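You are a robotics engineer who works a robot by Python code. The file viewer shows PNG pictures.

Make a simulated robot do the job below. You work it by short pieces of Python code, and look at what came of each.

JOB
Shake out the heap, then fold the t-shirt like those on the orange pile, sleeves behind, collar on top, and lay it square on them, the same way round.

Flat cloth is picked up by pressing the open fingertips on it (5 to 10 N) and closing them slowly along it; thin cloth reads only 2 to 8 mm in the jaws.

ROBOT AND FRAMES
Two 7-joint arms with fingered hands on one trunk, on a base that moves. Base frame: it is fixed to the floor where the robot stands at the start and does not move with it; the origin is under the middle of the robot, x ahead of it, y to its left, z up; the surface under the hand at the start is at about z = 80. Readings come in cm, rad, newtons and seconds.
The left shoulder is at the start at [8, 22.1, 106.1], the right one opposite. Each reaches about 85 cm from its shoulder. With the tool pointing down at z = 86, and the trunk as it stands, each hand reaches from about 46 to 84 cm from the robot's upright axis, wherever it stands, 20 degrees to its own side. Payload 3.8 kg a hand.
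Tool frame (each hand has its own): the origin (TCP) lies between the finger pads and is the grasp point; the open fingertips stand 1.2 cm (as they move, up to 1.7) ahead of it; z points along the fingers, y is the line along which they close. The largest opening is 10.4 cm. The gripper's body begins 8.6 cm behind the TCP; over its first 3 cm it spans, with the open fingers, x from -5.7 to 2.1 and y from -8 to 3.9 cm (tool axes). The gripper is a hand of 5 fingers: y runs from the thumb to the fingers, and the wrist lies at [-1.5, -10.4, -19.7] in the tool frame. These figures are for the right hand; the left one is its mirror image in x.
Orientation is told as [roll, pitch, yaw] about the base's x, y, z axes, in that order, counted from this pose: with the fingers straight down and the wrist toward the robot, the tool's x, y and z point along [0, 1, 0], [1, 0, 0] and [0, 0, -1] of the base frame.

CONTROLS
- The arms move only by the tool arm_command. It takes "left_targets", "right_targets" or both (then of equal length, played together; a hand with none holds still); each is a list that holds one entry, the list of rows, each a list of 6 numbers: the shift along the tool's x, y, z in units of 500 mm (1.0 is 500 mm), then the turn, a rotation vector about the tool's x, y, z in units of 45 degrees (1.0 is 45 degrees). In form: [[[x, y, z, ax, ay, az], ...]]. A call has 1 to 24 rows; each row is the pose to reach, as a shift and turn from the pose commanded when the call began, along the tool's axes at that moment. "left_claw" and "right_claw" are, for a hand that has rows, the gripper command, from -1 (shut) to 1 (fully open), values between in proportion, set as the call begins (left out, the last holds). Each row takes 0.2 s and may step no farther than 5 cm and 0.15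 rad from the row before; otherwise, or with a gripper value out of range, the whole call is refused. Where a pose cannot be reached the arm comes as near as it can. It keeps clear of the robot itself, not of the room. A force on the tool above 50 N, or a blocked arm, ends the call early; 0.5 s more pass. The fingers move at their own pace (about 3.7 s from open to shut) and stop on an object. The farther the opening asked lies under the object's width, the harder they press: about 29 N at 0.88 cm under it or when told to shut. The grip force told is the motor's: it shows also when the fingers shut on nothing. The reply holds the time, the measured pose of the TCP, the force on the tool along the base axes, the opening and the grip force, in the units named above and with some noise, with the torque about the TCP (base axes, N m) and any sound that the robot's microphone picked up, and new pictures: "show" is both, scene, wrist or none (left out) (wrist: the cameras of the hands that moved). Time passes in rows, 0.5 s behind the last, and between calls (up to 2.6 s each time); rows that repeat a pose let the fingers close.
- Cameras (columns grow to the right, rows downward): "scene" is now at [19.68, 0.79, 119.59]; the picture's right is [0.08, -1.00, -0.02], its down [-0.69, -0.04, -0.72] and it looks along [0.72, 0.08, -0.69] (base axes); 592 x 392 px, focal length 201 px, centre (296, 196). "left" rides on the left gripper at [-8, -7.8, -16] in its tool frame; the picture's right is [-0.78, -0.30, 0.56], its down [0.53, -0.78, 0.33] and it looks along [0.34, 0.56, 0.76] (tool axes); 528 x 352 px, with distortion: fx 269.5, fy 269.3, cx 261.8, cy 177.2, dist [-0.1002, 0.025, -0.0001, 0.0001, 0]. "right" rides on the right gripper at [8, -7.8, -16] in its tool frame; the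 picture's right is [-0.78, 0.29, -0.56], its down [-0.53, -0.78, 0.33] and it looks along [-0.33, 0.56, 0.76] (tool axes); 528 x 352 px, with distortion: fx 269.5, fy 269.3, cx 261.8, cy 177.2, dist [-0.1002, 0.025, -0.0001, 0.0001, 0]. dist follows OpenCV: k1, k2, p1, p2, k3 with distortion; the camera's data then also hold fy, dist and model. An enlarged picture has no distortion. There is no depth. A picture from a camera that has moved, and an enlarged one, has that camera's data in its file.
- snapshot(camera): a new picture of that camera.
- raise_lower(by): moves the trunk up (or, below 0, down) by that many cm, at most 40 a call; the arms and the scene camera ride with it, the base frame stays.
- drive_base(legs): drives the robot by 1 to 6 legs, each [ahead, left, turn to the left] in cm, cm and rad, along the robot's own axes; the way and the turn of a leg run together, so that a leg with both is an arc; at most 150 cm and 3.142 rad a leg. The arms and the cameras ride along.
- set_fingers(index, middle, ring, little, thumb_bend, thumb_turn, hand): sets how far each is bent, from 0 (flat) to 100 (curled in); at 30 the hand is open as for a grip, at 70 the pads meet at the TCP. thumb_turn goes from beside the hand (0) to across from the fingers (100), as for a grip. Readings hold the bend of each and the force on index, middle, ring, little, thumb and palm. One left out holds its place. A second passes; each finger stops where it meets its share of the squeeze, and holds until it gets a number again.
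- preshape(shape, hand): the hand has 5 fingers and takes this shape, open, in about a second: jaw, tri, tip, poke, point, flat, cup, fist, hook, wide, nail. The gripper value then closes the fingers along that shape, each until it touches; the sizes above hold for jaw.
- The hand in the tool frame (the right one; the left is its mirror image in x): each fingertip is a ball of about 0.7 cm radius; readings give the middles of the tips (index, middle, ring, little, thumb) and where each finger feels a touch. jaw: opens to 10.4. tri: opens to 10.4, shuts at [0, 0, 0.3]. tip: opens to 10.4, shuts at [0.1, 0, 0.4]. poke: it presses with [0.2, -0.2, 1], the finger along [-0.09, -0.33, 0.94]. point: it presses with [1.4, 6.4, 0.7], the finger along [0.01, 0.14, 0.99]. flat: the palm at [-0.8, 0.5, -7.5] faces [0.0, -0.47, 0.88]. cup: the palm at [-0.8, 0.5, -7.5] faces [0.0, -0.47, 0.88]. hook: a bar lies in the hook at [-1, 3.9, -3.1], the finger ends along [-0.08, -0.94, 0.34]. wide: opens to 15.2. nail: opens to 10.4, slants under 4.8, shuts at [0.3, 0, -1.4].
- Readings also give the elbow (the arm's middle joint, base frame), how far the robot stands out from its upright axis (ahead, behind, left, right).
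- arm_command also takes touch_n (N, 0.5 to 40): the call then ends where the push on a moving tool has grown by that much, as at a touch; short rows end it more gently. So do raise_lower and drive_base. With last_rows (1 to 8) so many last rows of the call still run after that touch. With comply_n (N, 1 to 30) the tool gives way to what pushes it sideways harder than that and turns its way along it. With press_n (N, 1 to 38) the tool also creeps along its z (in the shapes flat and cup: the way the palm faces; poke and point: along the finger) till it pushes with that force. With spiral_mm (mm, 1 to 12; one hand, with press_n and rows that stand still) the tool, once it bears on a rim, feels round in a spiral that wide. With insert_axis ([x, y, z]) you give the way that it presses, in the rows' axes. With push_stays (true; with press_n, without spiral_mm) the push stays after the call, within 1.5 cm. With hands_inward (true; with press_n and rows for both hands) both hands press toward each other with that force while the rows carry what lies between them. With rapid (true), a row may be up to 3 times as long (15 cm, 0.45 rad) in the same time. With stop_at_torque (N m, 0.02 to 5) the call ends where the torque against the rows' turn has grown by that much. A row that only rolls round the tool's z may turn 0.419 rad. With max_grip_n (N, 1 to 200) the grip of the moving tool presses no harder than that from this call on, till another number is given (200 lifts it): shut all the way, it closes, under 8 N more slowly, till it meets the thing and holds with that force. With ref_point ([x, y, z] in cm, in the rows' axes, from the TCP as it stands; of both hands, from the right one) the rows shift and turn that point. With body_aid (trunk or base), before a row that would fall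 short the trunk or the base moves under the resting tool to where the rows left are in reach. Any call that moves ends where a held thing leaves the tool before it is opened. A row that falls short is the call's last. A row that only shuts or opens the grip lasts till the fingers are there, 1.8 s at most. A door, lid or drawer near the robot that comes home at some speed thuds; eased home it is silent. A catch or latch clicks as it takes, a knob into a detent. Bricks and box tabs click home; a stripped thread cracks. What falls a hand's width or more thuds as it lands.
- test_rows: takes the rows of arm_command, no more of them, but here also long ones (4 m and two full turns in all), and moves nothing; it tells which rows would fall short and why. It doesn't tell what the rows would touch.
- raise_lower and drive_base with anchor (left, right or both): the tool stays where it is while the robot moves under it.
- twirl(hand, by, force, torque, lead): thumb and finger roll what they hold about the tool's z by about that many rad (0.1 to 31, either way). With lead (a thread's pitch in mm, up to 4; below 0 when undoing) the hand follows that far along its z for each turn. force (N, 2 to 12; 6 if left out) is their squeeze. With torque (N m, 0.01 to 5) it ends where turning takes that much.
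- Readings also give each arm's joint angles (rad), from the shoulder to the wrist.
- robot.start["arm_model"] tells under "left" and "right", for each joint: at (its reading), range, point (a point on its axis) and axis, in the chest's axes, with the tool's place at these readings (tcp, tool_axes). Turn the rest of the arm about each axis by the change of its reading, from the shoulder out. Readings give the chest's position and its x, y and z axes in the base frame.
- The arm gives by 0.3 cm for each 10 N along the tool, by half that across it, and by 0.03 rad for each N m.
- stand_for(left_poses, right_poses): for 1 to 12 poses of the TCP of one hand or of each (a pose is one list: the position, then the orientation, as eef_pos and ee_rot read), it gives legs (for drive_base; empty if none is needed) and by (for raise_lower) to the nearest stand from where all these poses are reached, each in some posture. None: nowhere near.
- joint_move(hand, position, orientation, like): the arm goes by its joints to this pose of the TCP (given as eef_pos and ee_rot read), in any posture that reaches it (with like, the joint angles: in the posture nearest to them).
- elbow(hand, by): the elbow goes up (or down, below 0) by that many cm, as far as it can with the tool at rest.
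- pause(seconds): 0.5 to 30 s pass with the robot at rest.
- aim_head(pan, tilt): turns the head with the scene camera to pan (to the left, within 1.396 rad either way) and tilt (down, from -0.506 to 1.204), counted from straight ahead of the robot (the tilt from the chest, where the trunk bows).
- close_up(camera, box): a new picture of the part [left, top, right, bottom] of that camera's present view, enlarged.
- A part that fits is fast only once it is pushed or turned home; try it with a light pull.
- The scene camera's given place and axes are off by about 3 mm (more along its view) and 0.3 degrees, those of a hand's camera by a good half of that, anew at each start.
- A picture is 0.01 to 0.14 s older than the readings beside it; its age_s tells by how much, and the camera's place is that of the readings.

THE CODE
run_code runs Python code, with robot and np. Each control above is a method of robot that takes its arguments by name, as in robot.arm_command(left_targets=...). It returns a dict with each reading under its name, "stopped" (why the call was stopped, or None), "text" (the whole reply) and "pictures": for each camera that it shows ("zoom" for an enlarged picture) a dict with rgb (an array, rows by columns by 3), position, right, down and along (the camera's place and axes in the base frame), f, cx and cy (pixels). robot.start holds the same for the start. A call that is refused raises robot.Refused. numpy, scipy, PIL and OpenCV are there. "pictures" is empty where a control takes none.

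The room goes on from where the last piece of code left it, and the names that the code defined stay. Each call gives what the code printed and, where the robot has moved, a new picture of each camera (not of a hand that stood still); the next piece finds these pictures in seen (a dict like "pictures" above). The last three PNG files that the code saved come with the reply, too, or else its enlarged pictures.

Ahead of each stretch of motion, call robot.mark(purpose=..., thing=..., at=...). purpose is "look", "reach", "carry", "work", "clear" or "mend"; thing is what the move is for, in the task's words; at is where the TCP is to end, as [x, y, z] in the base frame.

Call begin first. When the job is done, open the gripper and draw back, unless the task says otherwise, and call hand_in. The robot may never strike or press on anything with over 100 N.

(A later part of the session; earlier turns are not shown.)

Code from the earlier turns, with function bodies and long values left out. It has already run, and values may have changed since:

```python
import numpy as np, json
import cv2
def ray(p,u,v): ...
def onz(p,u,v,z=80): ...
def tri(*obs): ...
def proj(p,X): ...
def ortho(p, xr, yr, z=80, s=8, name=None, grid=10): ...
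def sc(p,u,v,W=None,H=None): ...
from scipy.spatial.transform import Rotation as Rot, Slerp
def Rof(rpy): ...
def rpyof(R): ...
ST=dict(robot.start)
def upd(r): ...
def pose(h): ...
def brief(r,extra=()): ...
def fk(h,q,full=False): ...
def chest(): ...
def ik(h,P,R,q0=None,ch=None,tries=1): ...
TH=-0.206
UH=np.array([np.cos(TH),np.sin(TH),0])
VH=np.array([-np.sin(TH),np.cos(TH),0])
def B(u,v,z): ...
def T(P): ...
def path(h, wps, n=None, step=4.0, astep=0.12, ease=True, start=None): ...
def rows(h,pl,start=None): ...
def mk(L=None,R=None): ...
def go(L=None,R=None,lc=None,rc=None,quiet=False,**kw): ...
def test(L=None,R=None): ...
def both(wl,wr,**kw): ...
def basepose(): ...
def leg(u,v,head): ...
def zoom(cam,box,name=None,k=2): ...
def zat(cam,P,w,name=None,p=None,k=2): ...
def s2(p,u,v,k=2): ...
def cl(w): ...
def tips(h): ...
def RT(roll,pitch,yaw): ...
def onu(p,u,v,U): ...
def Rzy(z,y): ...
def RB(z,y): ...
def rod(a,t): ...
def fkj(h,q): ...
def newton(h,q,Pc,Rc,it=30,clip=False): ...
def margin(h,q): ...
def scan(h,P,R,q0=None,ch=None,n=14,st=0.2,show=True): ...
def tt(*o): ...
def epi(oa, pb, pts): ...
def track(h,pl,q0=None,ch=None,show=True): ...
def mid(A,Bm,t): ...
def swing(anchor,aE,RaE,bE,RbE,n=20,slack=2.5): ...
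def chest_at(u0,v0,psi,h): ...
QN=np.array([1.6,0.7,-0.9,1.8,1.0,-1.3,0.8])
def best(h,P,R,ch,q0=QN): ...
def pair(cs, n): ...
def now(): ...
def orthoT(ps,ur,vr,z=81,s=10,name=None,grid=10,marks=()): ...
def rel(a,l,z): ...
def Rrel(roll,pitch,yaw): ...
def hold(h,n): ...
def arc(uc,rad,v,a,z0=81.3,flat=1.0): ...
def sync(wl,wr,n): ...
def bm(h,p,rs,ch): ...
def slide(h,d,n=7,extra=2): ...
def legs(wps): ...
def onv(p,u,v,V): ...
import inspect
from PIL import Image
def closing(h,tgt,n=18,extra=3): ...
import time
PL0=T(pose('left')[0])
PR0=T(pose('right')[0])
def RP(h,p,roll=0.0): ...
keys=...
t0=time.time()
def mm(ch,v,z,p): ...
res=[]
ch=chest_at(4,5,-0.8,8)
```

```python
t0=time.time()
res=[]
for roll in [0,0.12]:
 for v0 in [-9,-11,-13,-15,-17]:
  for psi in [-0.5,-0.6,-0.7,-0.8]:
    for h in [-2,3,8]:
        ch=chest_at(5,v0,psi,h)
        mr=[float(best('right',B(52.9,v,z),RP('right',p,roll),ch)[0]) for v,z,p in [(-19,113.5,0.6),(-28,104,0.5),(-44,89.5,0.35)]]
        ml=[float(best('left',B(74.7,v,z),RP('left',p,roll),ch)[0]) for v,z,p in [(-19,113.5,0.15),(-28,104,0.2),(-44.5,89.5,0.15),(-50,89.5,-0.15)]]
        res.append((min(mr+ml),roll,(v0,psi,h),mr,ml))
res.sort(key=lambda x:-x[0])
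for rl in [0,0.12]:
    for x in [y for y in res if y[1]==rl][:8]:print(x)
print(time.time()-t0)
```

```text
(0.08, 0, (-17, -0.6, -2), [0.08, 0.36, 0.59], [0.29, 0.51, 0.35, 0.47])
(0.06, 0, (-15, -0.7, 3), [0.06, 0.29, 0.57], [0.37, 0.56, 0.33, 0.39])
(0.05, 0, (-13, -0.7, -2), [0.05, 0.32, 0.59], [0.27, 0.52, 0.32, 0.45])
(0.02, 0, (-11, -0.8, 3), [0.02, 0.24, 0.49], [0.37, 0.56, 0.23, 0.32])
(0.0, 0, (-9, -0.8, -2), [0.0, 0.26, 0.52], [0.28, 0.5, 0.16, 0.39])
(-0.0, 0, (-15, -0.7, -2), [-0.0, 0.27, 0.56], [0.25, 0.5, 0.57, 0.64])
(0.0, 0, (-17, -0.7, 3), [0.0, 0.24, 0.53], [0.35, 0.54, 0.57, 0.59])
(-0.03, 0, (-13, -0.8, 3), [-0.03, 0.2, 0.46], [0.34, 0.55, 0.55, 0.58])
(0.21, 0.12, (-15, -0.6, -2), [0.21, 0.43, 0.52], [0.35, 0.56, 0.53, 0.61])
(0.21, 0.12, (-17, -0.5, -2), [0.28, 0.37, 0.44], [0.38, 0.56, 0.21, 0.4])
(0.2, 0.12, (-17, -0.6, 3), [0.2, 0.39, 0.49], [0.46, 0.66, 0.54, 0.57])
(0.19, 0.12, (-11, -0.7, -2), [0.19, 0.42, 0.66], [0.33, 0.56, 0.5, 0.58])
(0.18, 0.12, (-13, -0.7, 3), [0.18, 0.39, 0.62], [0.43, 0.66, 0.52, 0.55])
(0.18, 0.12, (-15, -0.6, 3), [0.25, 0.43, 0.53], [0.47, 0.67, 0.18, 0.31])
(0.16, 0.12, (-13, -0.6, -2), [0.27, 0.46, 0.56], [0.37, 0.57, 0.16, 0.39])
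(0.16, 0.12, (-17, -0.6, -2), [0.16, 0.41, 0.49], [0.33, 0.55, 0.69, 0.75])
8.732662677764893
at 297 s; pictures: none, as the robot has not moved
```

```python
def wp(du,v,z,pl,pr,roll=0):
    return (B(PL0[0]+du,v,z-0.5),RP('left',pl,roll)),(B(PR0[0]+du,v,z),RP('right',pr,roll))
W=[wp(0,74.0,88,-1.15,-1.15),wp(0,73,101,-0.8,-0.8),wp(0.5,75,110,-0.55,-0.5),wp(2,79,114.5,-0.4,-0.3,0.04)]
L,R=sync([w[0] for w in W],[w[1] for w in W],17)
t=test(L,R)
if 'fall short' not in t['text']:
    robot.mark(purpose="carry",thing="folded t-shirt",at=[float(x) for x in B(60.3,79,114.3)])
    r=go(L,R)
    zat('scene',B(60,79,101),260,'z1.png')
    for c in ['left','right']:
        p=robot.snapshot(camera=c)['pictures'][c]
        Image.fromarray(p['rgb']).resize((p['rgb'].shape[1]*2,p['rgb'].shape[0]*2)).save(f'cur_{c}.png')
```

```text
right hand would fall short: row 15, 16, 17 (row 15: joint 2, 6 at its end (1 is at the shoulder); short by 1.2 cm and 0.035 rad; another posture of the arm reaches the last pose; with body_aid the robot looks for a place from which the rows are in reach)
left fingertips at the last pose, as now bent (base frame): [[85.1, 62.3, 113.6], [86.8, 61.9, 113.8], [88.4, 62.1, 114.0], [90.0, 62.2, 115.4], [86.0, 63.9, 113.0]]
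right fingertips at the last pose, as now bent (base frame): [[65.2, 66.2, 114.4], [63.4, 66.4, 114.0], [61.7, 67.1, 113.7], [60.0, 67.6, 114.5], [64.8, 68.1, 113.8]]
at 297 s; pictures: scene
```

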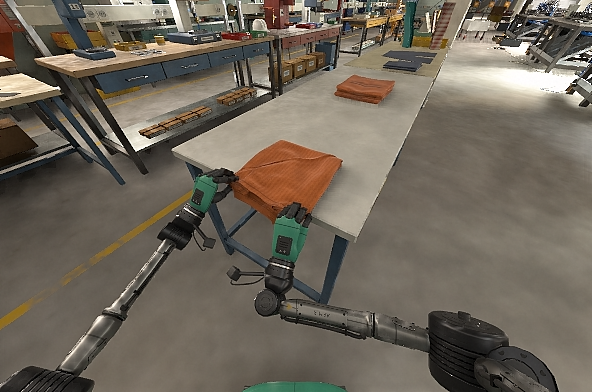

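```python
print('R now',ST['right_joint angles'],T(np.array(ST['right_elbow'])));print('L now',ST['left_joint angles'],T(np.array(ST['left_elbow'])))
print('--- now');o=scan('right',*pose('right'),n=14,st=0.25)
for w in W[1:]:
    print('---',T(w[1][0]));o=scan('right',*w[1],n=14,st=0.25)
ch=chest_at(5,-12,-0.7,1.7)
for v,z,p in [(-18,114,0.55),(-28,104,0.5),(-44,89.5,0.35)]:
    print('--- pile',v,z);o=scan('right',B(52.9,v,z),RP('right',p,0.12),q0=QN,ch=ch,n=14,st=0.25)
```

```text
R now [0.799, 0.222, -1.443, 1.532, -1.332, -1.658, 1.693] [ 8.99115947 86.96787482 83.99      ]
L now [0.457, 0.45, -0.274, 1.309, -0.199, 0.658, 0.757] [ 55.72022987 124.949166    83.        ]
--- now
[-0.01 -0.42 -0.43  1.53 -2.66 -0.82  2.08] el [ 13. 112.  82.] m -0.01
[ 0.04 -0.32 -0.51  1.53 -2.48 -0.87  1.97] el [ 11. 110.  81.] m 0.08
[ 0.1  -0.23 -0.6   1.53 -2.31 -0.94  1.88] el [ 10. 108.  80.] m 0.17
[ 0.17 -0.14 -0.69  1.53 -2.15 -1.02  1.8 ] el [  9. 105.  79.] m 0.26
[ 0.25 -0.05 -0.8   1.53 -1.99 -1.12  1.74] el [  8. 102.  79.] m 0.35
[ 0.35  0.03 -0.91  1.53 -1.85 -1.22  1.7 ] el [ 7. 99. 79.] m 0.43
[ 0.45  0.1  -1.04  1.53 -1.71 -1.33  1.68] el [ 7. 96. 80.] m 0.5
[ 0.56  0.16 -1.17  1.53 -1.58 -1.44  1.67] el [ 8. 92. 81.] m 0.56
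[ 0.68  0.2  -1.3   1.53 -1.46 -1.55  1.67] el [ 8. 90. 82.] m 0.46
[ 0.8   0.22 -1.44  1.53 -1.33 -1.66  1.69] el [ 9. 87. 84.] m 0.35
[ 0.92  0.23 -1.58  1.53 -1.2  -1.76  1.73] el [10. 85. 86.] m 0.25
[ 1.04  0.22 -1.72  1.53 -1.07 -1.85  1.77] el [12. 83. 88.] m 0.15
[ 1.16  0.2  -1.85  1.53 -0.93 -1.94  1.83] el [13. 82. 90.] m 0.06
[ 1.27  0.16 -1.98  1.53 -0.78 -2.02  1.9 ] el [15. 81. 93.] m -0.01
[ 1.37  0.11 -2.09  1.53 -0.63 -2.08  1.99] el [17. 80. 95.] m -0.08
--- [ 47.4105943  73.        101.       ]
[ 2.76 -0.13 -2.34  2.03  1.03 -1.45  2.6 ] el [ 18.  91. 131.] m 0.21
[ 2.64 -0.02 -2.27  2.03  0.93 -1.57  2.52] el [ 17.  87. 129.] m 0.3
[ 2.52  0.07 -2.19  2.03  0.82 -1.68  2.43] el [ 16.  83. 126.] m 0.33
[ 2.4   0.15 -2.1   2.03  0.71 -1.77  2.33] el [ 15.  81. 124.] m 0.24
[ 2.27  0.22 -2.    2.03  0.58 -1.85  2.22] el [ 14.  78. 120.] m 0.16
[ 2.14  0.27 -1.9   2.03  0.46 -1.91  2.11] el [ 14.  77. 117.] m 0.1
[ 2.    0.31 -1.79  2.03  0.33 -1.95  1.99] el [ 13.  76. 114.] m 0.05
[ 1.87  0.33 -1.68  2.03  0.2  -1.98  1.87] el [ 13.  75. 110.] m 0.02
[ 1.74  0.33 -1.58  2.03  0.06 -2.    1.75] el [ 13.  75. 107.] m 0.01
[ 1.61  0.33 -1.47  2.03 -0.07 -2.    1.63] el [ 13.  75. 103.] m 0.01
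[ 1.48  0.31 -1.36  2.03 -0.21 -1.98  1.5 ] el [ 13.  76. 100.] m 0.02
[ 1.35  0.28 -1.26  2.03 -0.34 -1.95  1.38] el [13. 77. 97.] m 0.06
[ 1.22  0.23 -1.16  2.03 -0.47 -1.9   1.26] el [13. 79. 93.] m 0.1
[ 1.09  0.17 -1.06  2.03 -0.6  -1.84  1.15] el [14. 82. 91.] m 0.17
[ 0.97  0.09 -0.97  2.03 -0.72 -1.76  1.04] el [14. 85. 88.] m 0.25
[ 0.85 -0.   -0.89  2.03 -0.83 -1.66  0.95] el [15. 88. 86.] m 0.34
[ 0.73 -0.1  -0.81  2.03 -0.94 -1.55  0.86] el [16. 92. 84.] m 0.3
[ 0.62 -0.22 -0.75  2.03 -1.04 -1.43  0.78] el [17. 96. 83.] m 0.18
[ 0.5  -0.34 -0.69  2.03 -1.14 -1.3   0.71] el [ 18. 101.  83.] m 0.06
[ 0.39 -0.47 -0.65  2.03 -1.23 -1.16  0.65] el [ 19. 105.  84.] m -0.07
--- [ 47.9105943  75.        110.       ]
[ 2.84  0.16 -2.11  1.91  1.33 -1.35  2.16] el [ 10.  88. 133.] m 0.13
[ 2.71  0.23 -1.99  1.91  1.23 -1.48  2.12] el [ 10.  85. 131.] m 0.26
[ 2.57  0.28 -1.88  1.91  1.12 -1.59  2.07] el [ 10.  82. 128.] m 0.4
[ 2.43  0.31 -1.75  1.91  1.02 -1.7   2.01] el [ 11.  80. 125.] m 0.31
[ 2.29  0.33 -1.63  1.91  0.91 -1.8   1.94] el [ 11.  78. 122.] m 0.21
[ 2.16  0.32 -1.51  1.91  0.79 -1.89  1.86] el [ 12.  77. 119.] m 0.12
[ 2.02  0.31 -1.39  1.91  0.66 -1.97  1.77] el [ 13.  76. 115.] m 0.04
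[ 1.9   0.28 -1.28  1.91  0.53 -2.03  1.67] el [ 14.  76. 112.] m -0.02
[ 1.78  0.24 -1.17  1.91  0.39 -2.08  1.56] el [ 15.  76. 109.] m -0.07
[ 1.28 -0.11 -0.76  1.91 -0.39 -2.08  0.93] el [22. 83. 96.] m -0.07
[ 1.19 -0.21 -0.7   1.91 -0.54 -2.02  0.81] el [23. 86. 94.] m -0.02
[ 1.1  -0.32 -0.64  1.91 -0.69 -1.95  0.7 ] el [25. 89. 93.] m 0.06
[ 1.02 -0.44 -0.58  1.91 -0.83 -1.86  0.6 ] el [26. 93. 92.] m -0.04
--- [ 49.4105943  79.        114.5      ]
[ 2.78  0.21 -1.9   1.76  1.51 -1.43  2.  ] el [  9.  87. 132.] m 0.19
[ 2.65  0.25 -1.77  1.76  1.4  -1.55  1.99] el [ 10.  84. 130.] m 0.32
[ 2.51  0.27 -1.64  1.76  1.29 -1.67  1.96] el [ 11.  82. 127.] m 0.34
[ 2.38  0.27 -1.51  1.76  1.17 -1.78  1.92] el [ 12.  80. 124.] m 0.23
[ 2.25  0.25 -1.39  1.76  1.05 -1.88  1.87] el [ 13.  78. 121.] m 0.13
[ 2.12  0.22 -1.27  1.76  0.92 -1.97  1.8 ] el [ 15.  78. 118.] m 0.03
[ 2.    0.18 -1.15  1.76  0.78 -2.06  1.72] el [ 16.  77. 115.] m -0.05
--- pile -18 114
[ 3.06 -0.4  -2.16  1.1   2.86 -1.26  2.11] el [ 12. -29. 132.] m -0.09
[ 2.97 -0.35 -2.05  1.1   2.68 -1.29  2.19] el [ 13. -32. 132.] m -0.01
[ 2.88 -0.31 -1.93  1.1   2.51 -1.33  2.27] el [ 14. -34. 131.] m 0.09
[ 2.78 -0.28 -1.81  1.1   2.34 -1.39  2.33] el [ 15. -36. 130.] m 0.12
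[ 2.68 -0.26 -1.68  1.1   2.17 -1.46  2.39] el [ 17. -37. 129.] m 0.14
[ 2.57 -0.26 -1.56  1.1   2.01 -1.54  2.44] el [ 18. -38. 127.] m 0.14
[ 2.47 -0.26 -1.43  1.1   1.84 -1.63  2.47] el [ 19. -39. 125.] m 0.14
[ 2.36 -0.29 -1.3   1.1   1.68 -1.72  2.49] el [ 21. -40. 123.] m 0.12
[ 2.26 -0.32 -1.18  1.1   1.52 -1.81  2.49] el [ 22. -40. 121.] m 0.08
[ 2.16 -0.36 -1.05  1.1   1.36 -1.9   2.48] el [ 23. -39. 119.] m 0.04
[ 2.07 -0.42 -0.94  1.1   1.19 -1.99  2.45] el [ 24. -38. 116.] m -0.02
[ 1.98 -0.48 -0.82  1.1   1.01 -2.07  2.4 ] el [ 25. -37. 114.] m -0.08
--- pile -28 104
[ 3.06 -0.35 -2.39  1.46  2.91 -0.9   1.96] el [ 12. -31. 133.] m -0.09
[ 2.98 -0.27 -2.31  1.46  2.73 -0.93  2.07] el [ 12. -34. 133.] m -0.02
[ 2.9  -0.21 -2.22  1.46  2.56 -0.97  2.17] el [ 13. -36. 132.] m 0.07
[ 2.81 -0.15 -2.12  1.46  2.39 -1.04  2.26] el [ 13. -39. 131.] m 0.16
[ 2.71 -0.09 -2.02  1.46  2.22 -1.11  2.34] el [ 14. -42. 130.] m 0.26
[ 2.6  -0.05 -1.91  1.46  2.07 -1.2   2.4 ] el [ 15. -44. 128.] m 0.36
[ 2.48 -0.01 -1.79  1.46  1.92 -1.3   2.45] el [ 16. -46. 126.] m 0.39
[ 2.36  0.01 -1.67  1.46  1.78 -1.4   2.48] el [ 17. -48. 123.] m 0.41
[ 2.24  0.01 -1.54  1.46  1.64 -1.51  2.49] el [ 18. -49. 121.] m 0.41
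[ 2.12 -0.   -1.42  1.46  1.51 -1.62  2.49] el [ 19. -49. 118.] m 0.38
[ 2.   -0.03 -1.29  1.46  1.37 -1.73  2.48] el [ 20. -49. 114.] m 0.27
[ 1.88 -0.07 -1.17  1.46  1.22 -1.84  2.45] el [ 21. -49. 111.] m 0.17
[ 1.77 -0.12 -1.06  1.46  1.08 -1.94  2.4 ] el [ 22. -47. 109.] m 0.07
[ 1.67 -0.19 -0.96  1.46  0.92 -2.03  2.34] el [ 23. -46. 106.] m -0.02
[ 1.58 -0.26 -0.86  1.46  0.75 -2.11  2.26] el [ 23. -44. 104.] m -0.1
--- pile -44 89.5
[ 2.73 -0.28 -2.65  1.6   2.46 -0.55  2.06] el [ 17. -38. 129.] m -0.08
[ 2.68 -0.2  -2.58  1.6   2.28 -0.61  2.17] el [ 16. -41. 128.] m -0.01
[ 2.62 -0.11 -2.5   1.6   2.11 -0.68  2.26] el [ 16. -44. 127.] m 0.07
[ 2.55 -0.02 -2.4   1.6   1.94 -0.77  2.33] el [ 16. -46. 126.] m 0.16
[ 2.46  0.06 -2.29  1.6   1.8  -0.88  2.37] el [ 15. -49. 124.] m 0.27
[ 2.36  0.14 -2.17  1.6   1.66 -0.99  2.4 ] el [ 15. -51. 122.] m 0.39
[ 2.25  0.2  -2.04  1.6   1.53 -1.1   2.4 ] el [ 15. -53. 119.] m 0.52
[ 2.13  0.25 -1.91  1.6   1.42 -1.22  2.39] el [ 15. -55. 116.] m 0.62
[ 2.01  0.28 -1.76  1.6   1.3  -1.33  2.36] el [ 15. -56. 113.] m 0.64
[ 1.88  0.3  -1.62  1.6   1.19 -1.43  2.33] el [ 15. -57. 110.] m 0.58
[ 1.75  0.3  -1.48  1.6   1.07 -1.53  2.28] el [ 15. -57. 107.] m 0.48
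[ 1.63  0.28 -1.33  1.6   0.95 -1.62  2.22] el [ 15. -56. 104.] m 0.38
[ 1.51  0.24 -1.2   1.6   0.83 -1.71  2.15] el [ 15. -55. 101.] m 0.3
[ 1.4   0.19 -1.07  1.6   0.7  -1.78  2.07] el [ 15. -54.  98.] m 0.22
[ 1.29  0.12 -0.94  1.6   0.56 -1.85  1.98] el [ 16. -52.  95.] m 0.16
[ 1.2   0.05 -0.83  1.6   0.41 -1.9   1.88] el [ 16. -49.  93.] m 0.11
[ 1.12 -0.04 -0.73  1.6   0.25 -1.93  1.77] el [ 17. -47.  91.] m 0.08
[ 1.04 -0.13 -0.63  1.6   0.1  -1.95  1.66] el [ 17. -44.  90.] m 0.06
[ 0.97 -0.23 -0.53  1.6  -0.06 -1.95  1.54] el [ 18. -41.  89.] m 0.05
[ 0.91 -0.34 -0.45  1.6  -0.23 -1.94  1.43] el [ 18. -38.  89.] m 0.06
[ 0.86 -0.45 -0.36  1.6  -0.38 -1.9   1.32] el [ 19. -34.  89.] m -0.05
at 297 s; pictures: none, as the robot has not moved
```

```python
S=(5,-12,-0.7)
def tohere(P,R_,S=S):
    x,y,h=basepose();hs=TH+S[2];Rz=Rot.from_euler('z',h-hs).as_matrix()
    return np.array([x,y,0])+Rz@(np.array(P)-B(S[0],S[1],0)),Rz@R_
FL=tohere(B(74.7,-18,114),RP('left',0.15,0.12));FR=tohere(B(52.9,-18,114.5),RP('right',0.55,0.12))
print(T(FL[0]),T(FR[0]))
cands={
'a':[wp(0,74,87,-0.95,-0.9),wp(0,73,96,-0.5,-0.35),wp(0.5,75,107,-0.25,0.0),wp(2,79,114.5,-0.15,0.15,0.06)],
'b':[wp(0,74,87,-0.95,-0.85),wp(0,74,94,-0.5,-0.25,0.05),wp(1,76,104,-0.2,0.15,0.1),wp(4,81,114.5,-0.05,0.35,0.12)],
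}
for k,W in cands.items():
    L,R=sync([w[0] for w in W],[w[1] for w in W],20);print(k);t=robot.test_rows(**mk(L,R));print(t['text'].split('\n')[0]);print({a:b for a,b in t.items() if a not in('text','pictures')}.keys())
for p,z in [(-0.9,87),(-0.6,92),(-0.35,96)]:
    w=wp(0,73.5,z,p,p);o=scan('right',*w[1],n=18,st=0.25,show=False)
    print(p,z,[(int(e[2]),round(margin('right',q),2)) for q,e in o if margin('right',q)>-0.1])
```

```text
[ 82.54042628  93.47530941 114.        ] [ 61.79289653 100.1670961  114.5       ]
a
every row is in reach
dict_keys(['stopped', 'every row is in reach', 'left fingertips at the last pose, as now bent (base frame)', 'right fingertips at the last pose, as now bent (base frame)'])
b
every row is in reach
dict_keys(['stopped', 'every row is in reach', 'left fingertips at the last pose, as now bent (base frame)', 'right fingertips at the last pose, as now bent (base frame)'])
-0.9 87 [(120, -0.05), (119, 0.05), (117, 0.12), (115, 0.12), (112, 0.07), (110, 0.03), (107, 0.01), (104, 0.0), (101, 0.01), (98, 0.04), (95, 0.08), (92, 0.14), (89, 0.21), (86, 0.29), (84, 0.38), (82, 0.49), (80, 0.5), (79, 0.41), (79, 0.31), (79, 0.19), (81, 0.07), (82, -0.05)]
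-0.6 92 [(129, -0.04), (128, 0.09), (127, 0.15), (125, 0.23), (123, 0.31), (120, 0.35), (117, 0.27), (113, 0.2), (110, 0.15), (106, 0.11), (103, 0.09), (99, 0.08), (96, 0.09), (93, 0.11), (90, 0.14), (87, 0.2), (85, 0.27), (83, 0.35), (82, 0.34), (81, 0.22), (81, 0.1), (82, -0.04)]
-0.35 96 [(133, -0.04), (132, 0.06), (131, 0.16), (129, 0.26), (127, 0.36), (124, 0.46), (121, 0.49), (117, 0.39), (114, 0.3), (110, 0.23), (107, 0.16), (103, 0.11), (100, 0.07), (97, 0.05), (94, 0.04), (91, 0.04), (89, 0.07), (87, 0.11), (85, 0.17), (85, 0.17), (84, 0.04), (85, -0.09)]
at 297 s; pictures: scene
```

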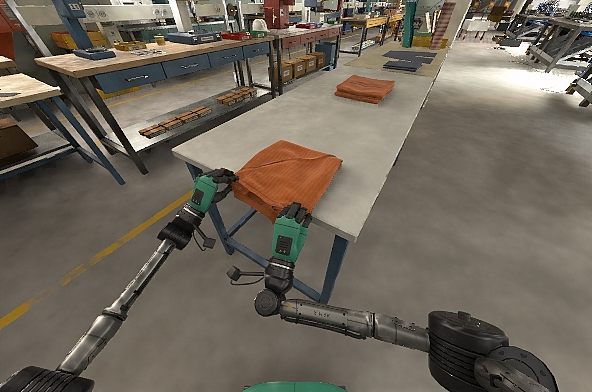

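```python
W=cands['a'];L,R=sync([w[0] for w in W],[w[1] for w in W],20)
robot.mark(purpose="carry",thing="folded t-shirt",at=[float(x) for x in B(60.3,79,114.3)])
r=go(L,R)
print('R',ST['right_joint angles'],T(np.array(ST['right_elbow'])));print('L',ST['left_joint angles'],T(np.array(ST['left_elbow'])))
zat('scene',B(60,79,101),260,'z1.png')
for c in ['left','right']:
    p=robot.snapshot(camera=c)['pictures'][c]
    Image.fromarray(p['rgb']).resize((p['rgb'].shape[1]*2,p['rgb'].shape[0]*2)).save(f'cur_{c}.png')
```

```text
t 303.7 stopped: None
  left [85.83, 62.72, 114.0] [0.059, -0.152, -1.773] F [-0.3, -0.6, -0.5] w 0.0 gf 28.6 ff [0.1, 0.1, 0.1, 0.0, 0.0, 0.0]
  right [64.42, 67.22, 114.48] [0.337, 0.136, -1.702] F [0.5, 0.5, -0.7] w 0.0 gf 28.8 ff [0.0, 0.0, 0.0, 0.1, 0.0, 0.0]
  | left joints allow a turn about the tool's z of: [1.047, -2.443]
  | right joints allow a turn about the tool's z of: [1.222, -3.142]
R [2.047, 0.246, -1.101, 1.562, 1.22, -1.93, 1.794] [ 14.1756921   76.82387554 116.89      ]
L [1.868, 0.805, -0.949, 1.388, 1.435, -1.449, -0.019] [ 68.82355497 118.07403898 111.69      ]
at 305 s; pictures: scene, right, left, z1.png, cur_left.png, cur_right.png
```

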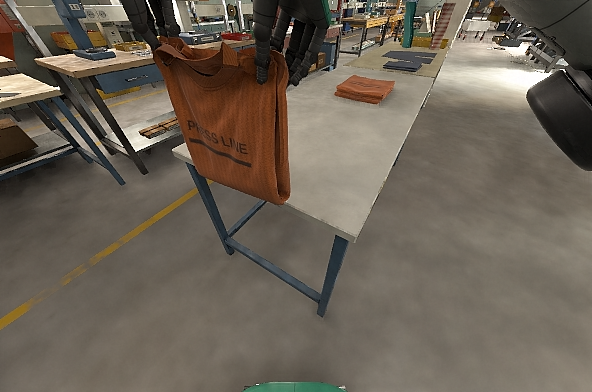

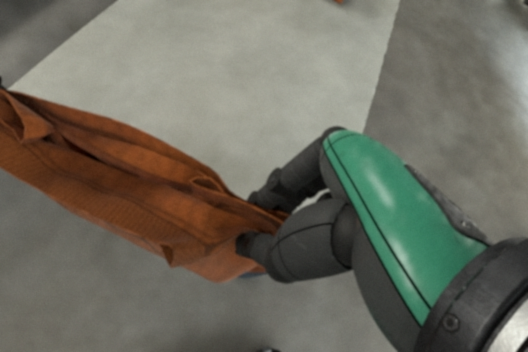

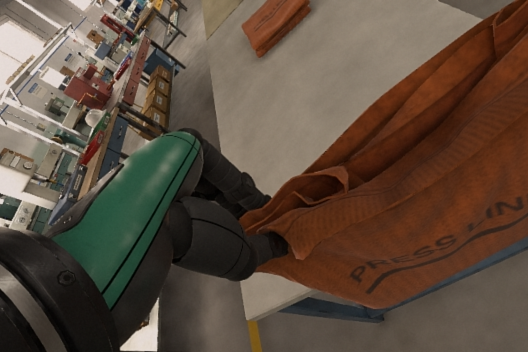

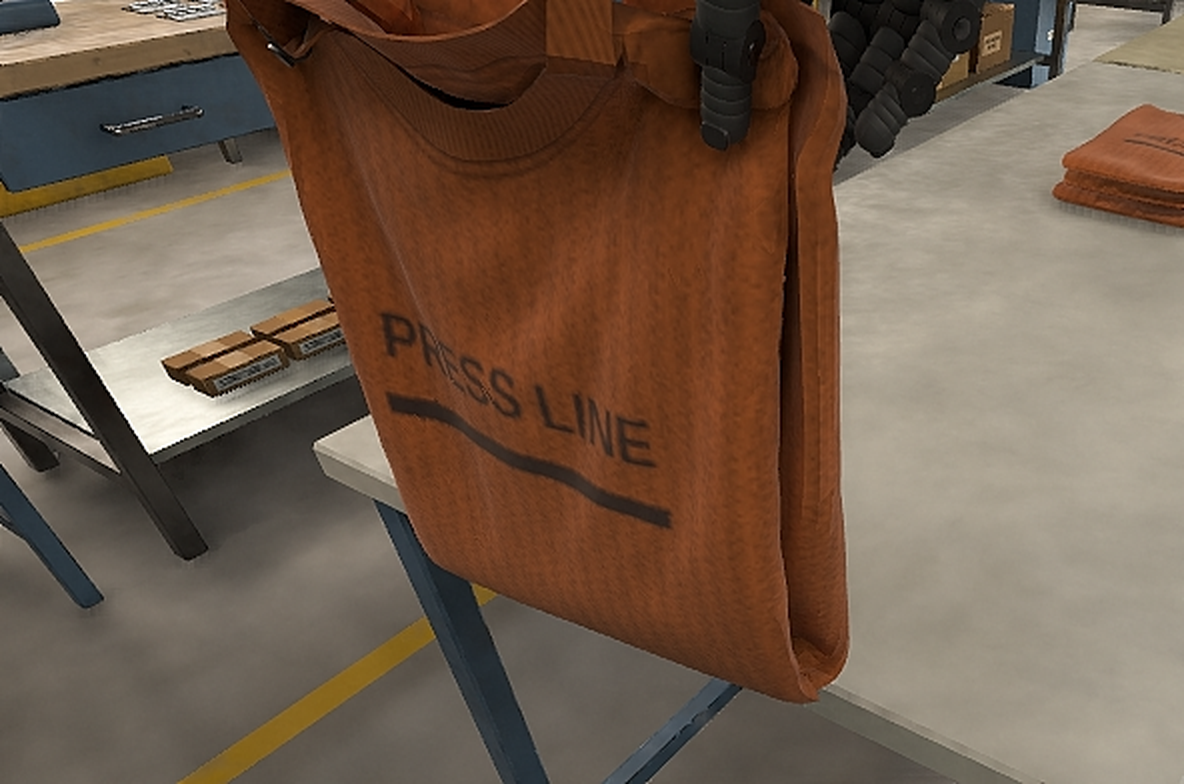

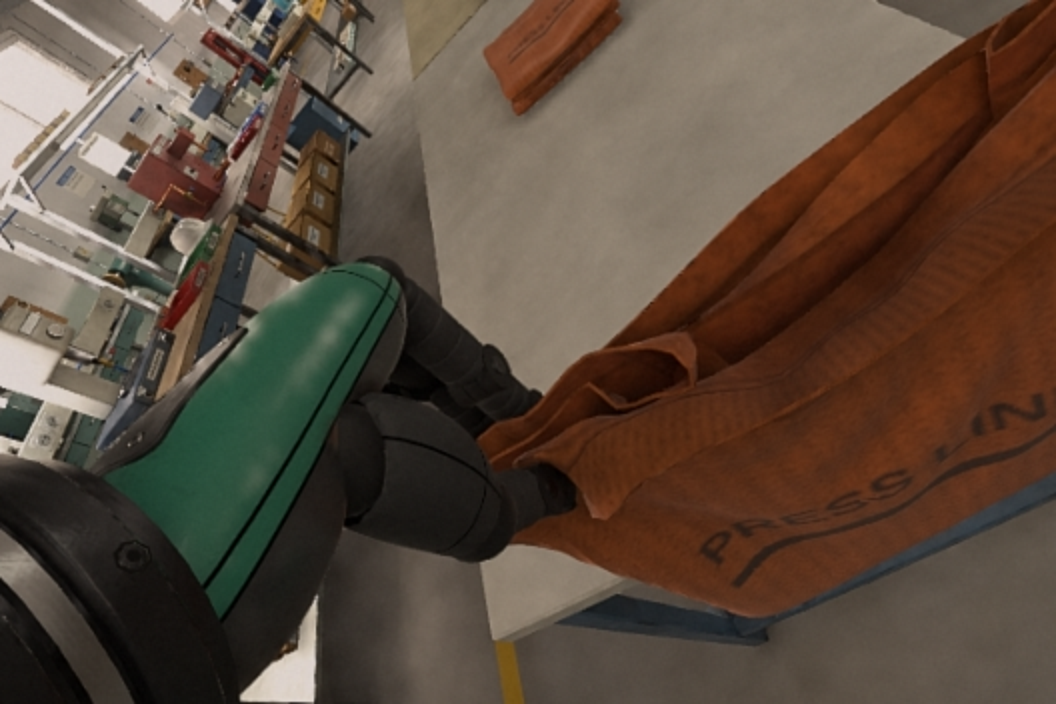

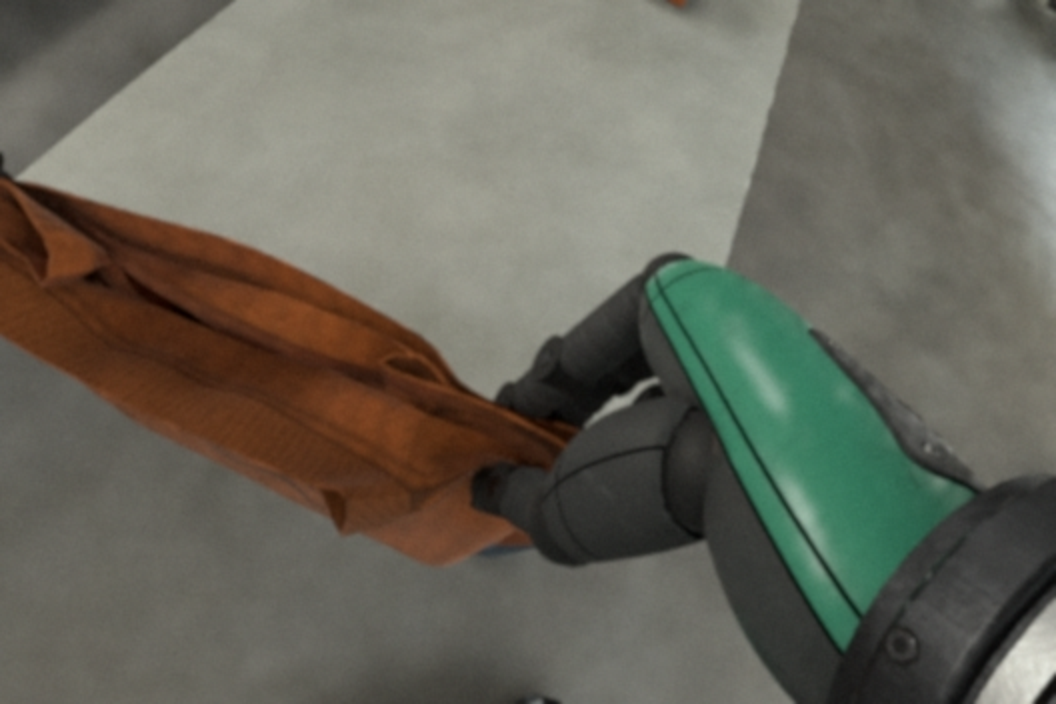

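```python
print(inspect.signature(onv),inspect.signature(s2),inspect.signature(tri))
pz=zat('scene',B(60,79,104),300,'z1.png')
def orthoV(p,ur,zr,v,s=20,name=None,grid=5):
    us=np.arange(ur[1],ur[0],-1/s);zs=np.arange(zr[1],zr[0],-1/s);U,Z=np.meshgrid(us,zs)
    P=U.reshape(-1,1)*UH+v*VH+Z.reshape(-1,1)*np.array([0,0,1.])
    uv=proj(p,P).astype(np.float32);im=cv2.remap(p['rgb'],uv[:,0].reshape(U.shape),uv[:,1].reshape(U.shape),cv2.INTER_CUBIC)
    ov=im.copy()
    for x in range(int(np.ceil(ur[0]/grid)*grid),int(ur[1])+1,grid): c=int((ur[1]-x)*s);cv2.line(ov,(c,0),(c,im.shape[0]),(0,255,255),1);cv2.putText(im,str(x),(c+2,12),0,0.45,(255,255,0),1)
    for z in range(int(np.ceil(zr[0]/grid)*grid),int(zr[1])+1,grid): c=int((zr[1]-z)*s);cv2.line(ov,(0,c),(im.shape[1],c),(0,255,255),1);cv2.putText(im,str(z),(2,c-2),0,0.45,(255,255,0),1)
    im=cv2.addWeighted(im,0.75,ov,0.25,0)
    if name:Image.fromarray(im).save(name)
orthoV(pz,(40,82),(80,122),79.7,name='o1.png')
print(T(pose('left')[0]),T(pose('right')[0]),T(pz['position']))
```

```text
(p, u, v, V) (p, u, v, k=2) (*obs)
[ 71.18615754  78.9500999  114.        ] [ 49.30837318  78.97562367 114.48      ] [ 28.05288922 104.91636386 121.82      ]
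at 305 s; pictures: z1.png, o1.png
```

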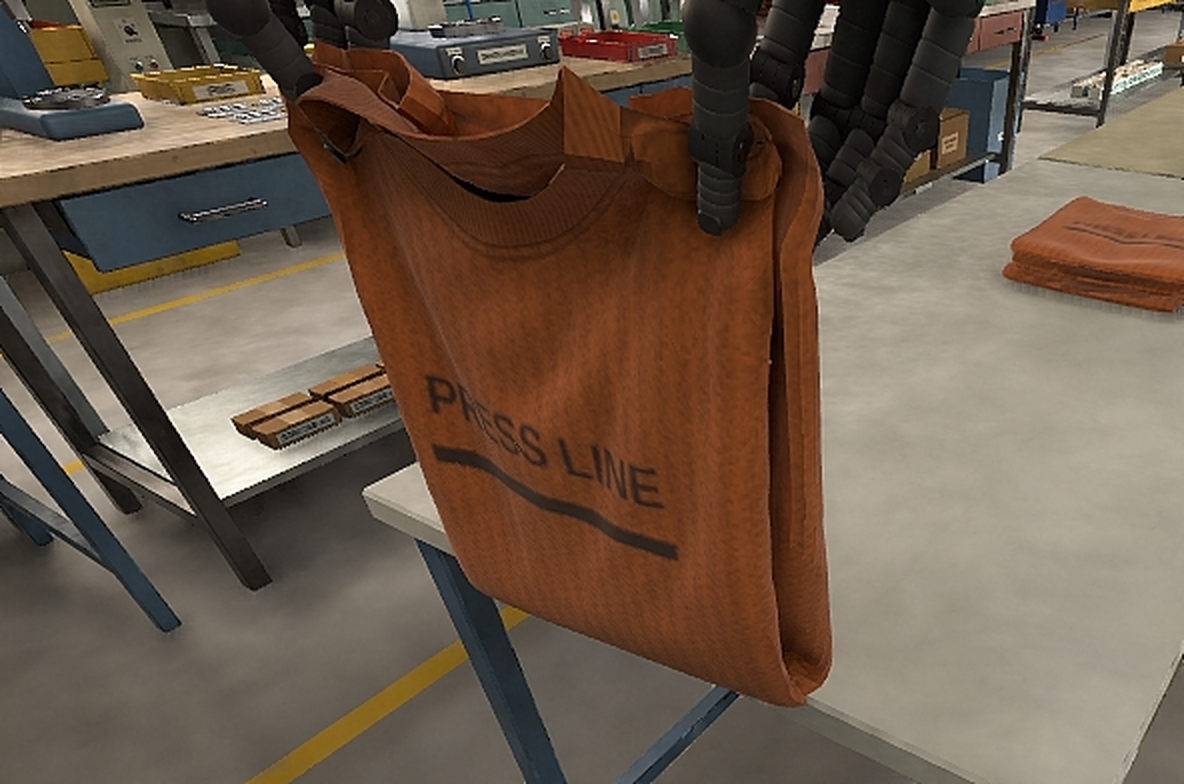

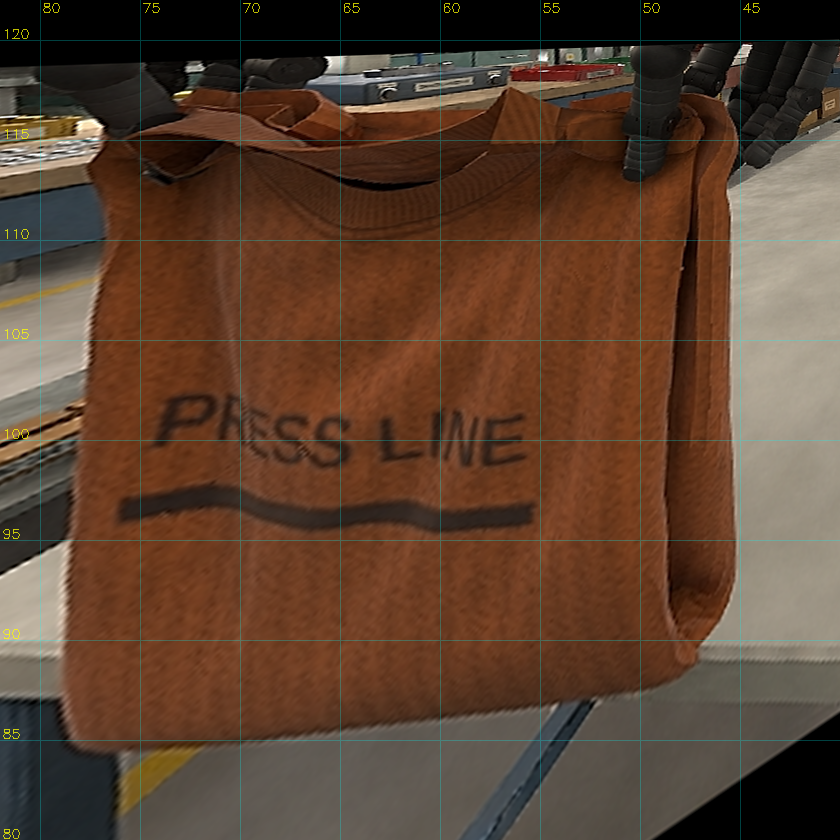

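```python
S=(5,-12,-0.7)
FL=tohere(B(74.2,-17,113.3),RP('left',0.15,0.12));FR=tohere(B(52.35,-17,113.8),RP('right',0.5,0.12))
L,R=sync([FL],[FR],12)
t=test(L,R)
lg=legs([(-15,84,-0.7),S]);print(lg)
if 'fall short' not in t['text']:
    robot.mark(purpose="carry",thing="folded t-shirt to the orange pile",at=[float(x) for x in B(63.3,-17,113.5)])
    r=go(L,R)
    print('R',ST['right_joint angles'],T(np.array(ST['right_elbow'])));print('L',ST['left_joint angles'],T(np.array(ST['left_elbow'])))
    if r['stopped'] is None and min(ST['left_grip_force'],ST['right_grip_force'])>15:
        r=upd(robot.drive_base(legs=legs([(-15,84,-0.7),(4.6,-10,-0.7)])));brief(r)
        b=basepose();print(T(np.array([b[0],b[1],0])),b[2]-TH,T(pose('left')[0]),T(pose('right')[0]))
```

```text
every row is in reach
left fingertips at the last pose, as now bent (base frame): [[99.4, 75.8, 112.7], [100.9, 74.8, 113.0], [102.2, 74.3, 113.5], [103.3, 73.3, 115.0], [100.7, 77.1, 113.1]]
right fingertips at the last pose, as now bent (base frame): [[81.6, 85.6, 113.3], [80.3, 86.7, 112.8], [79.0, 88.0, 112.7], [77.2, 88.5, 113.2], [81.8, 87.5, 114.1]]
[[5.9899251023989954, -49.13465939384849, 0.31200000000000006], [77.1417417205081, -60.54049623455707, 0.0]]
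t 308.1 stopped: None
  left [99.95, 75.77, 113.25] [0.122, 0.14, -2.085] F [-0.2, -0.5, -0.8] w 0.0 gf 28.5 ff [0.1, 0.1, 0.1, 0.0, 0.1, 0.0]
  right [81.06, 86.5, 113.85] [0.419, 0.487, -2.012] F [0.2, 0.4, -0.4] w 0.0 gf 29.2 ff [0.0, 0.1, 0.0, 0.0, 0.0, 0.0]
  | left joints allow a turn about the tool's z of: [0.349, -2.793]
  | right joints allow a turn about the tool's z of: [0.0, -2.094]
R [2.545, -0.284, -1.511, 1.112, 1.934, -1.595, 2.471] [ 23.19727863  91.87748562 127.09      ]
L [1.955, 0.962, -0.935, 1.119, 1.567, -1.848, -0.698] [ 69.54465413 122.93429782 113.1       ]
t 317.6 stopped: None
  left [68.23, -30.31, 113.25] [0.122, 0.14, -1.777] F [0.3, -0.1, -0.6] w 0.0 gf 29.0 ff [0.1, 0.1, 0.0, 0.1, 0.0, 0.0]
  right [47.0, -25.8, 113.83] [0.419, 0.487, -1.703] F [0.1, 0.6, -1.0] w 0.0 gf 29.0 ff [0.0, 0.1, 0.0, 0.0, 0.0, 0.1]
[  3.38402284 -10.81650542   0.        ] -0.7040000000000001 [ 72.98720105 -15.71297179 113.25      ] [ 51.28356548 -15.64084115 113.83      ]
at 318 s; pictures: scene, right, left
```

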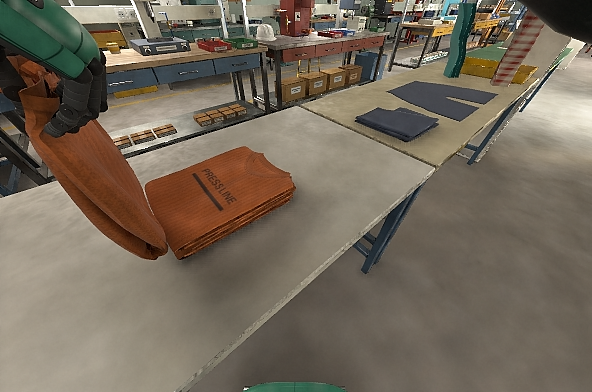

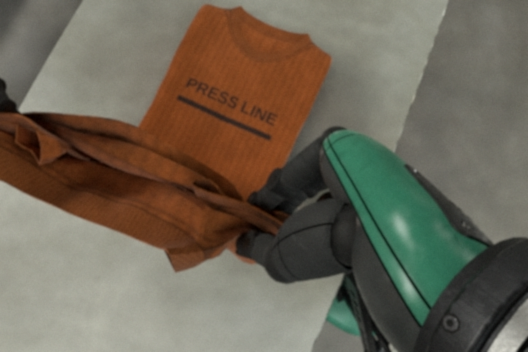

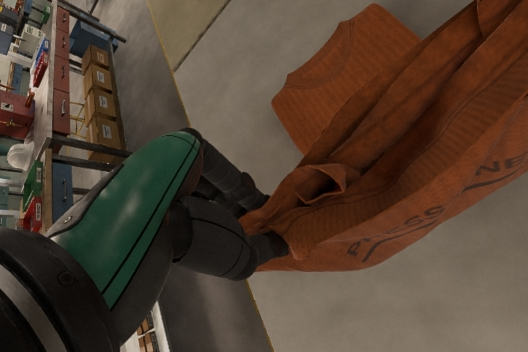

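```python
ps=robot.snapshot(camera='scene')['pictures']['scene']
pz=zat('scene',B(60,-25,86),230,'z1.png',p=ps)
pile_marks=[(49.8,-17.1),(77.2,-17.1),(49.8,-48.6),(77.2,-48.6),(54.9,-50),(69.1,-50)]
orthoT([pz],(40,86),(-58,-4),z=85.9,s=16,name='o1.png',grid=5,marks=pile_marks)
pr=robot.snapshot(camera='right')['pictures']['right'];pl=robot.snapshot(camera='left')['pictures']['left']
a=orthoT([pr],(40,86),(-58,-4),z=85.9,s=12,grid=5,marks=pile_marks);b=orthoT([pl],(40,86),(-58,-4),z=85.9,s=12,grid=5,marks=pile_marks)
Image.fromarray(np.hstack([a,b])).save('o2.png')
print(T(ps['position']))
```

```text
[ 18.12792638 -22.36486497 121.87      ]
at 319 s; pictures: z1.png, o1.png, o2.png
```

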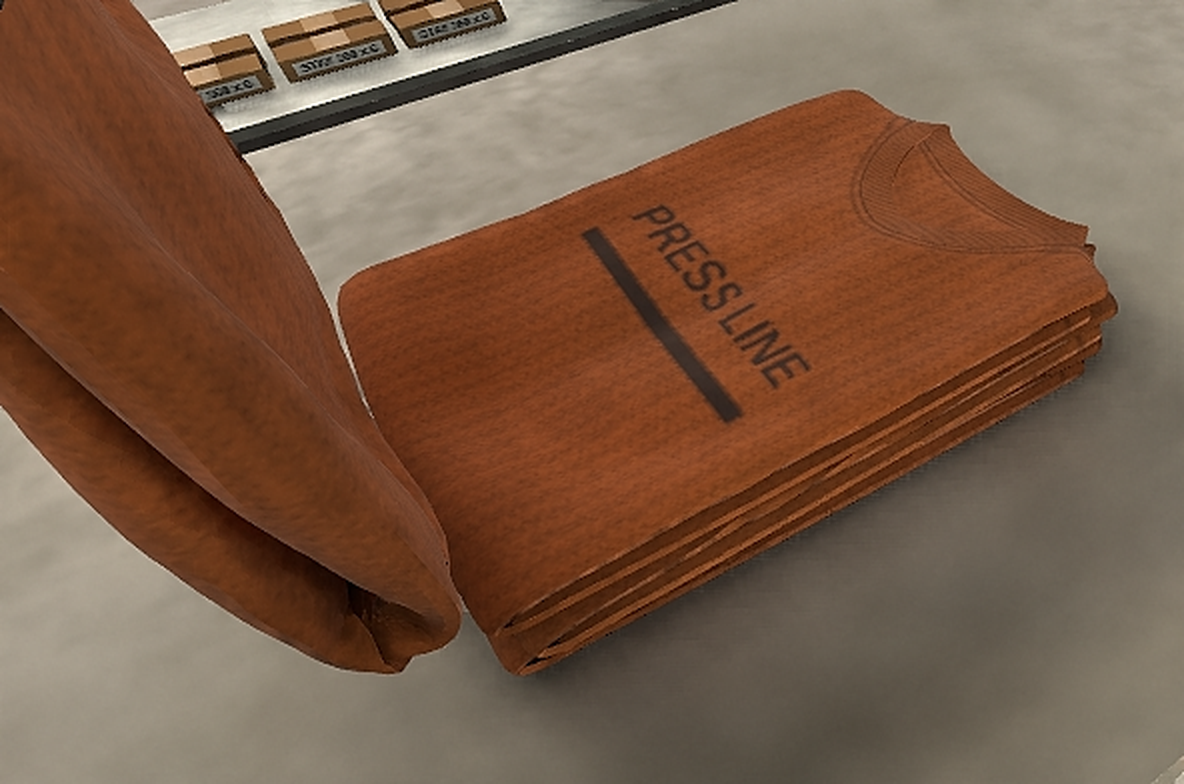

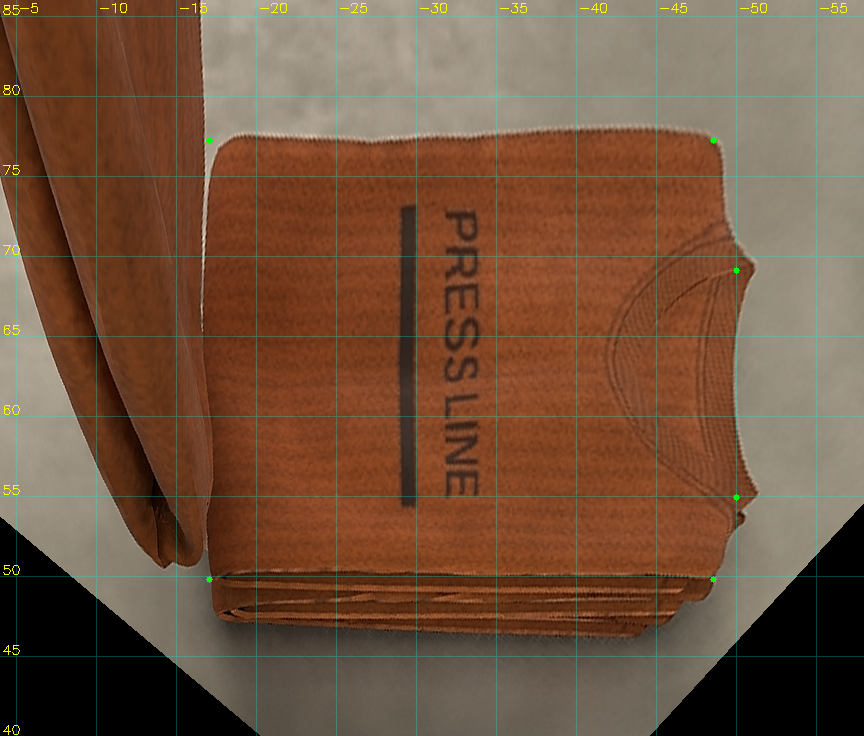

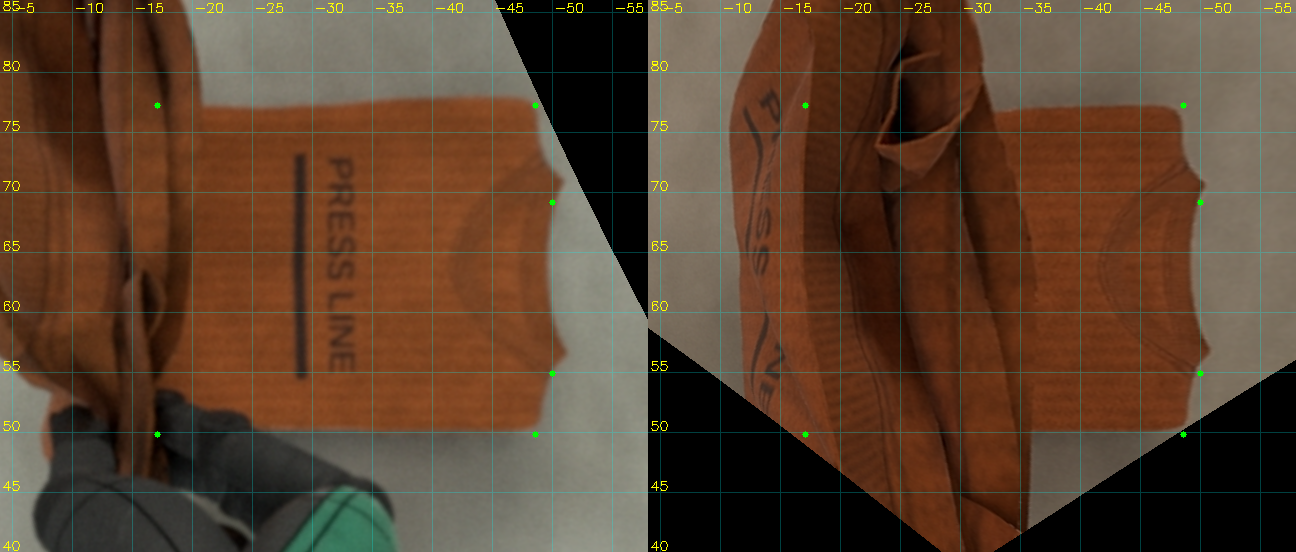

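```python
UL,UR=73.9,52.1
def lw(v,z,pl,pr,rl=0.12,rr=0.12,du=0):
    return (B(UL+du,v,z-0.6),RP('left',pl,rl)),(B(UR+du,v,z),RP('right',pr,rr))
W1=[lw(-19.5,113.1,0.15,0.55),lw(-23.3,110.2,0.2,0.55),lw(-28.5,105.3,0.2,0.52),lw(-32.5,101.3,0.25,0.5)]
L,R=sync([w[0] for w in W1],[w[1] for w in W1],14);t=robot.test_rows(**mk(L,R));print(t['text'].split('\n')[:2])
for pl in [0.1,0.2,0.3]:
  for rl in [0.06,0.12,0.2]:
    W2=[lw(-38,96,pl,0.5,rl),lw(-44.3,90,pl,0.45,rl)]
    W=W1+W2;L,R=sync([w[0] for w in W],[w[1] for w in W],22);t=robot.test_rows(**mk(L,R));print(pl,rl,t['text'].split('\n')[0][:200])
print(ST['trunk travel left (down, up)'])
```

```text
['every row is in reach', 'left fingertips at the last pose, as now bent (base frame): [[65.1, -47.0, 100.1], [66.9, -47.4, 100.4], [68.3, -47.5, 100.9], [69.6, -48.4, 102.4], [66.0, -45.4, 100.6]]']
0.1 0.06 left hand would fall short: row 22 (row 22: the arm is stretched; short by 1.0 cm and 0.0 rad; the last pose is in reach with the trunk moved by -10.0 cm; with body_aid the robot looks for a place fro
0.1 0.12 every row is in reach
0.1 0.2 every row is in reach
0.2 0.06 left hand would fall short: row 19, 20, 21, 22 (row 19: the arm is stretched; short by 0.9 cm and 0.0 rad; the last pose is in reach with the trunk moved by -15.0 cm; with body_aid the robot looks for
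0.2 0.12 left hand would fall short: row 21, 22 (row 21: the arm is stretched; short by 1.1 cm and 0.0 rad; the last pose is in reach with the trunk moved by -15.0 cm; with body_aid the robot looks for a place
0.2 0.2 every row is in reach
0.3 0.06 left hand would fall short: row 17, 18, 19, 20, 21, 22 (row 17: the arm is stretched; short by 1.6 cm and 0.0 rad; no clear posture reaches the last pose from here; it does with the base 10.0 cm ahead
0.3 0.12 left hand would fall short: row 18, 19, 20, 21, 22 (row 18: the arm is stretched; short by 0.5 cm and 0.0 rad; no clear posture reaches the last pose from here; it does with the base 10.0 cm ahead and
0.3 0.2 left hand would fall short: row 21, 22 (row 21: the arm is stretched; short by 1.2 cm and 0.0 rad; the last pose is in reach with the trunk moved by -15.0 cm; with body_aid the robot looks for a place
[-16.8, 28.9]
at 319 s; pictures: scene
```

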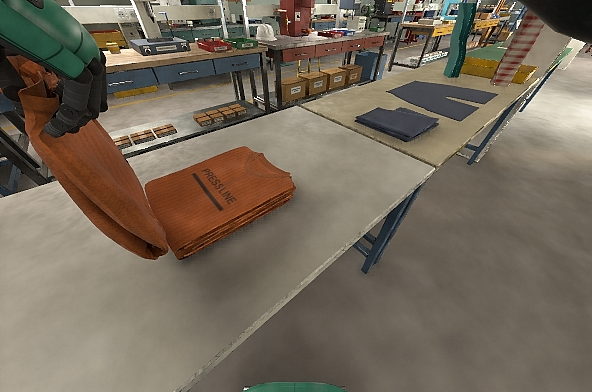

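```python
robot.mark(purpose="carry",thing="folded t-shirt onto the orange pile",at=[float(x) for x in B(63,-44.5,89.5)])
L,R=sync([w[0] for w in W1],[w[1] for w in W1],15)
r=go(L,R)
ps=robot.snapshot(camera='scene')['pictures']['scene']
pz=zat('scene',B(60,-27,90),230,'z1.png',p=ps)
pile_marks=[(50.1,-17.0),(77.5,-17.0),(50.1,-48.8),(77.7,-49.0),(56.5,-51),(70.5,-51)]
orthoT([pz],(40,86),(-58,-4),z=87.5,s=16,name='o1.png',grid=5,marks=pile_marks)
```

```text
t 322.2 stopped: None
  left [65.64, -46.91, 100.71] [0.117, 0.242, -1.775] F [0.1, 0.2, -0.5] w 0.0 gf 29.4 ff [0.1, 0.0, 0.0, 0.1, 0.1, 0.1]
  right [44.33, -42.54, 101.23] [0.423, 0.492, -1.7] F [0.3, 0.8, -0.3] w 0.0 gf 28.5 ff [0.0, 0.0, 0.0, 0.0, 0.0, 0.0]
  | left joints allow a turn about the tool's z of: [0.175, -2.443]
  | right joints allow a turn about the tool's z of: [1.222, -6.283]
at 322 s; pictures: scene, right, left, z1.png, o1.png
```

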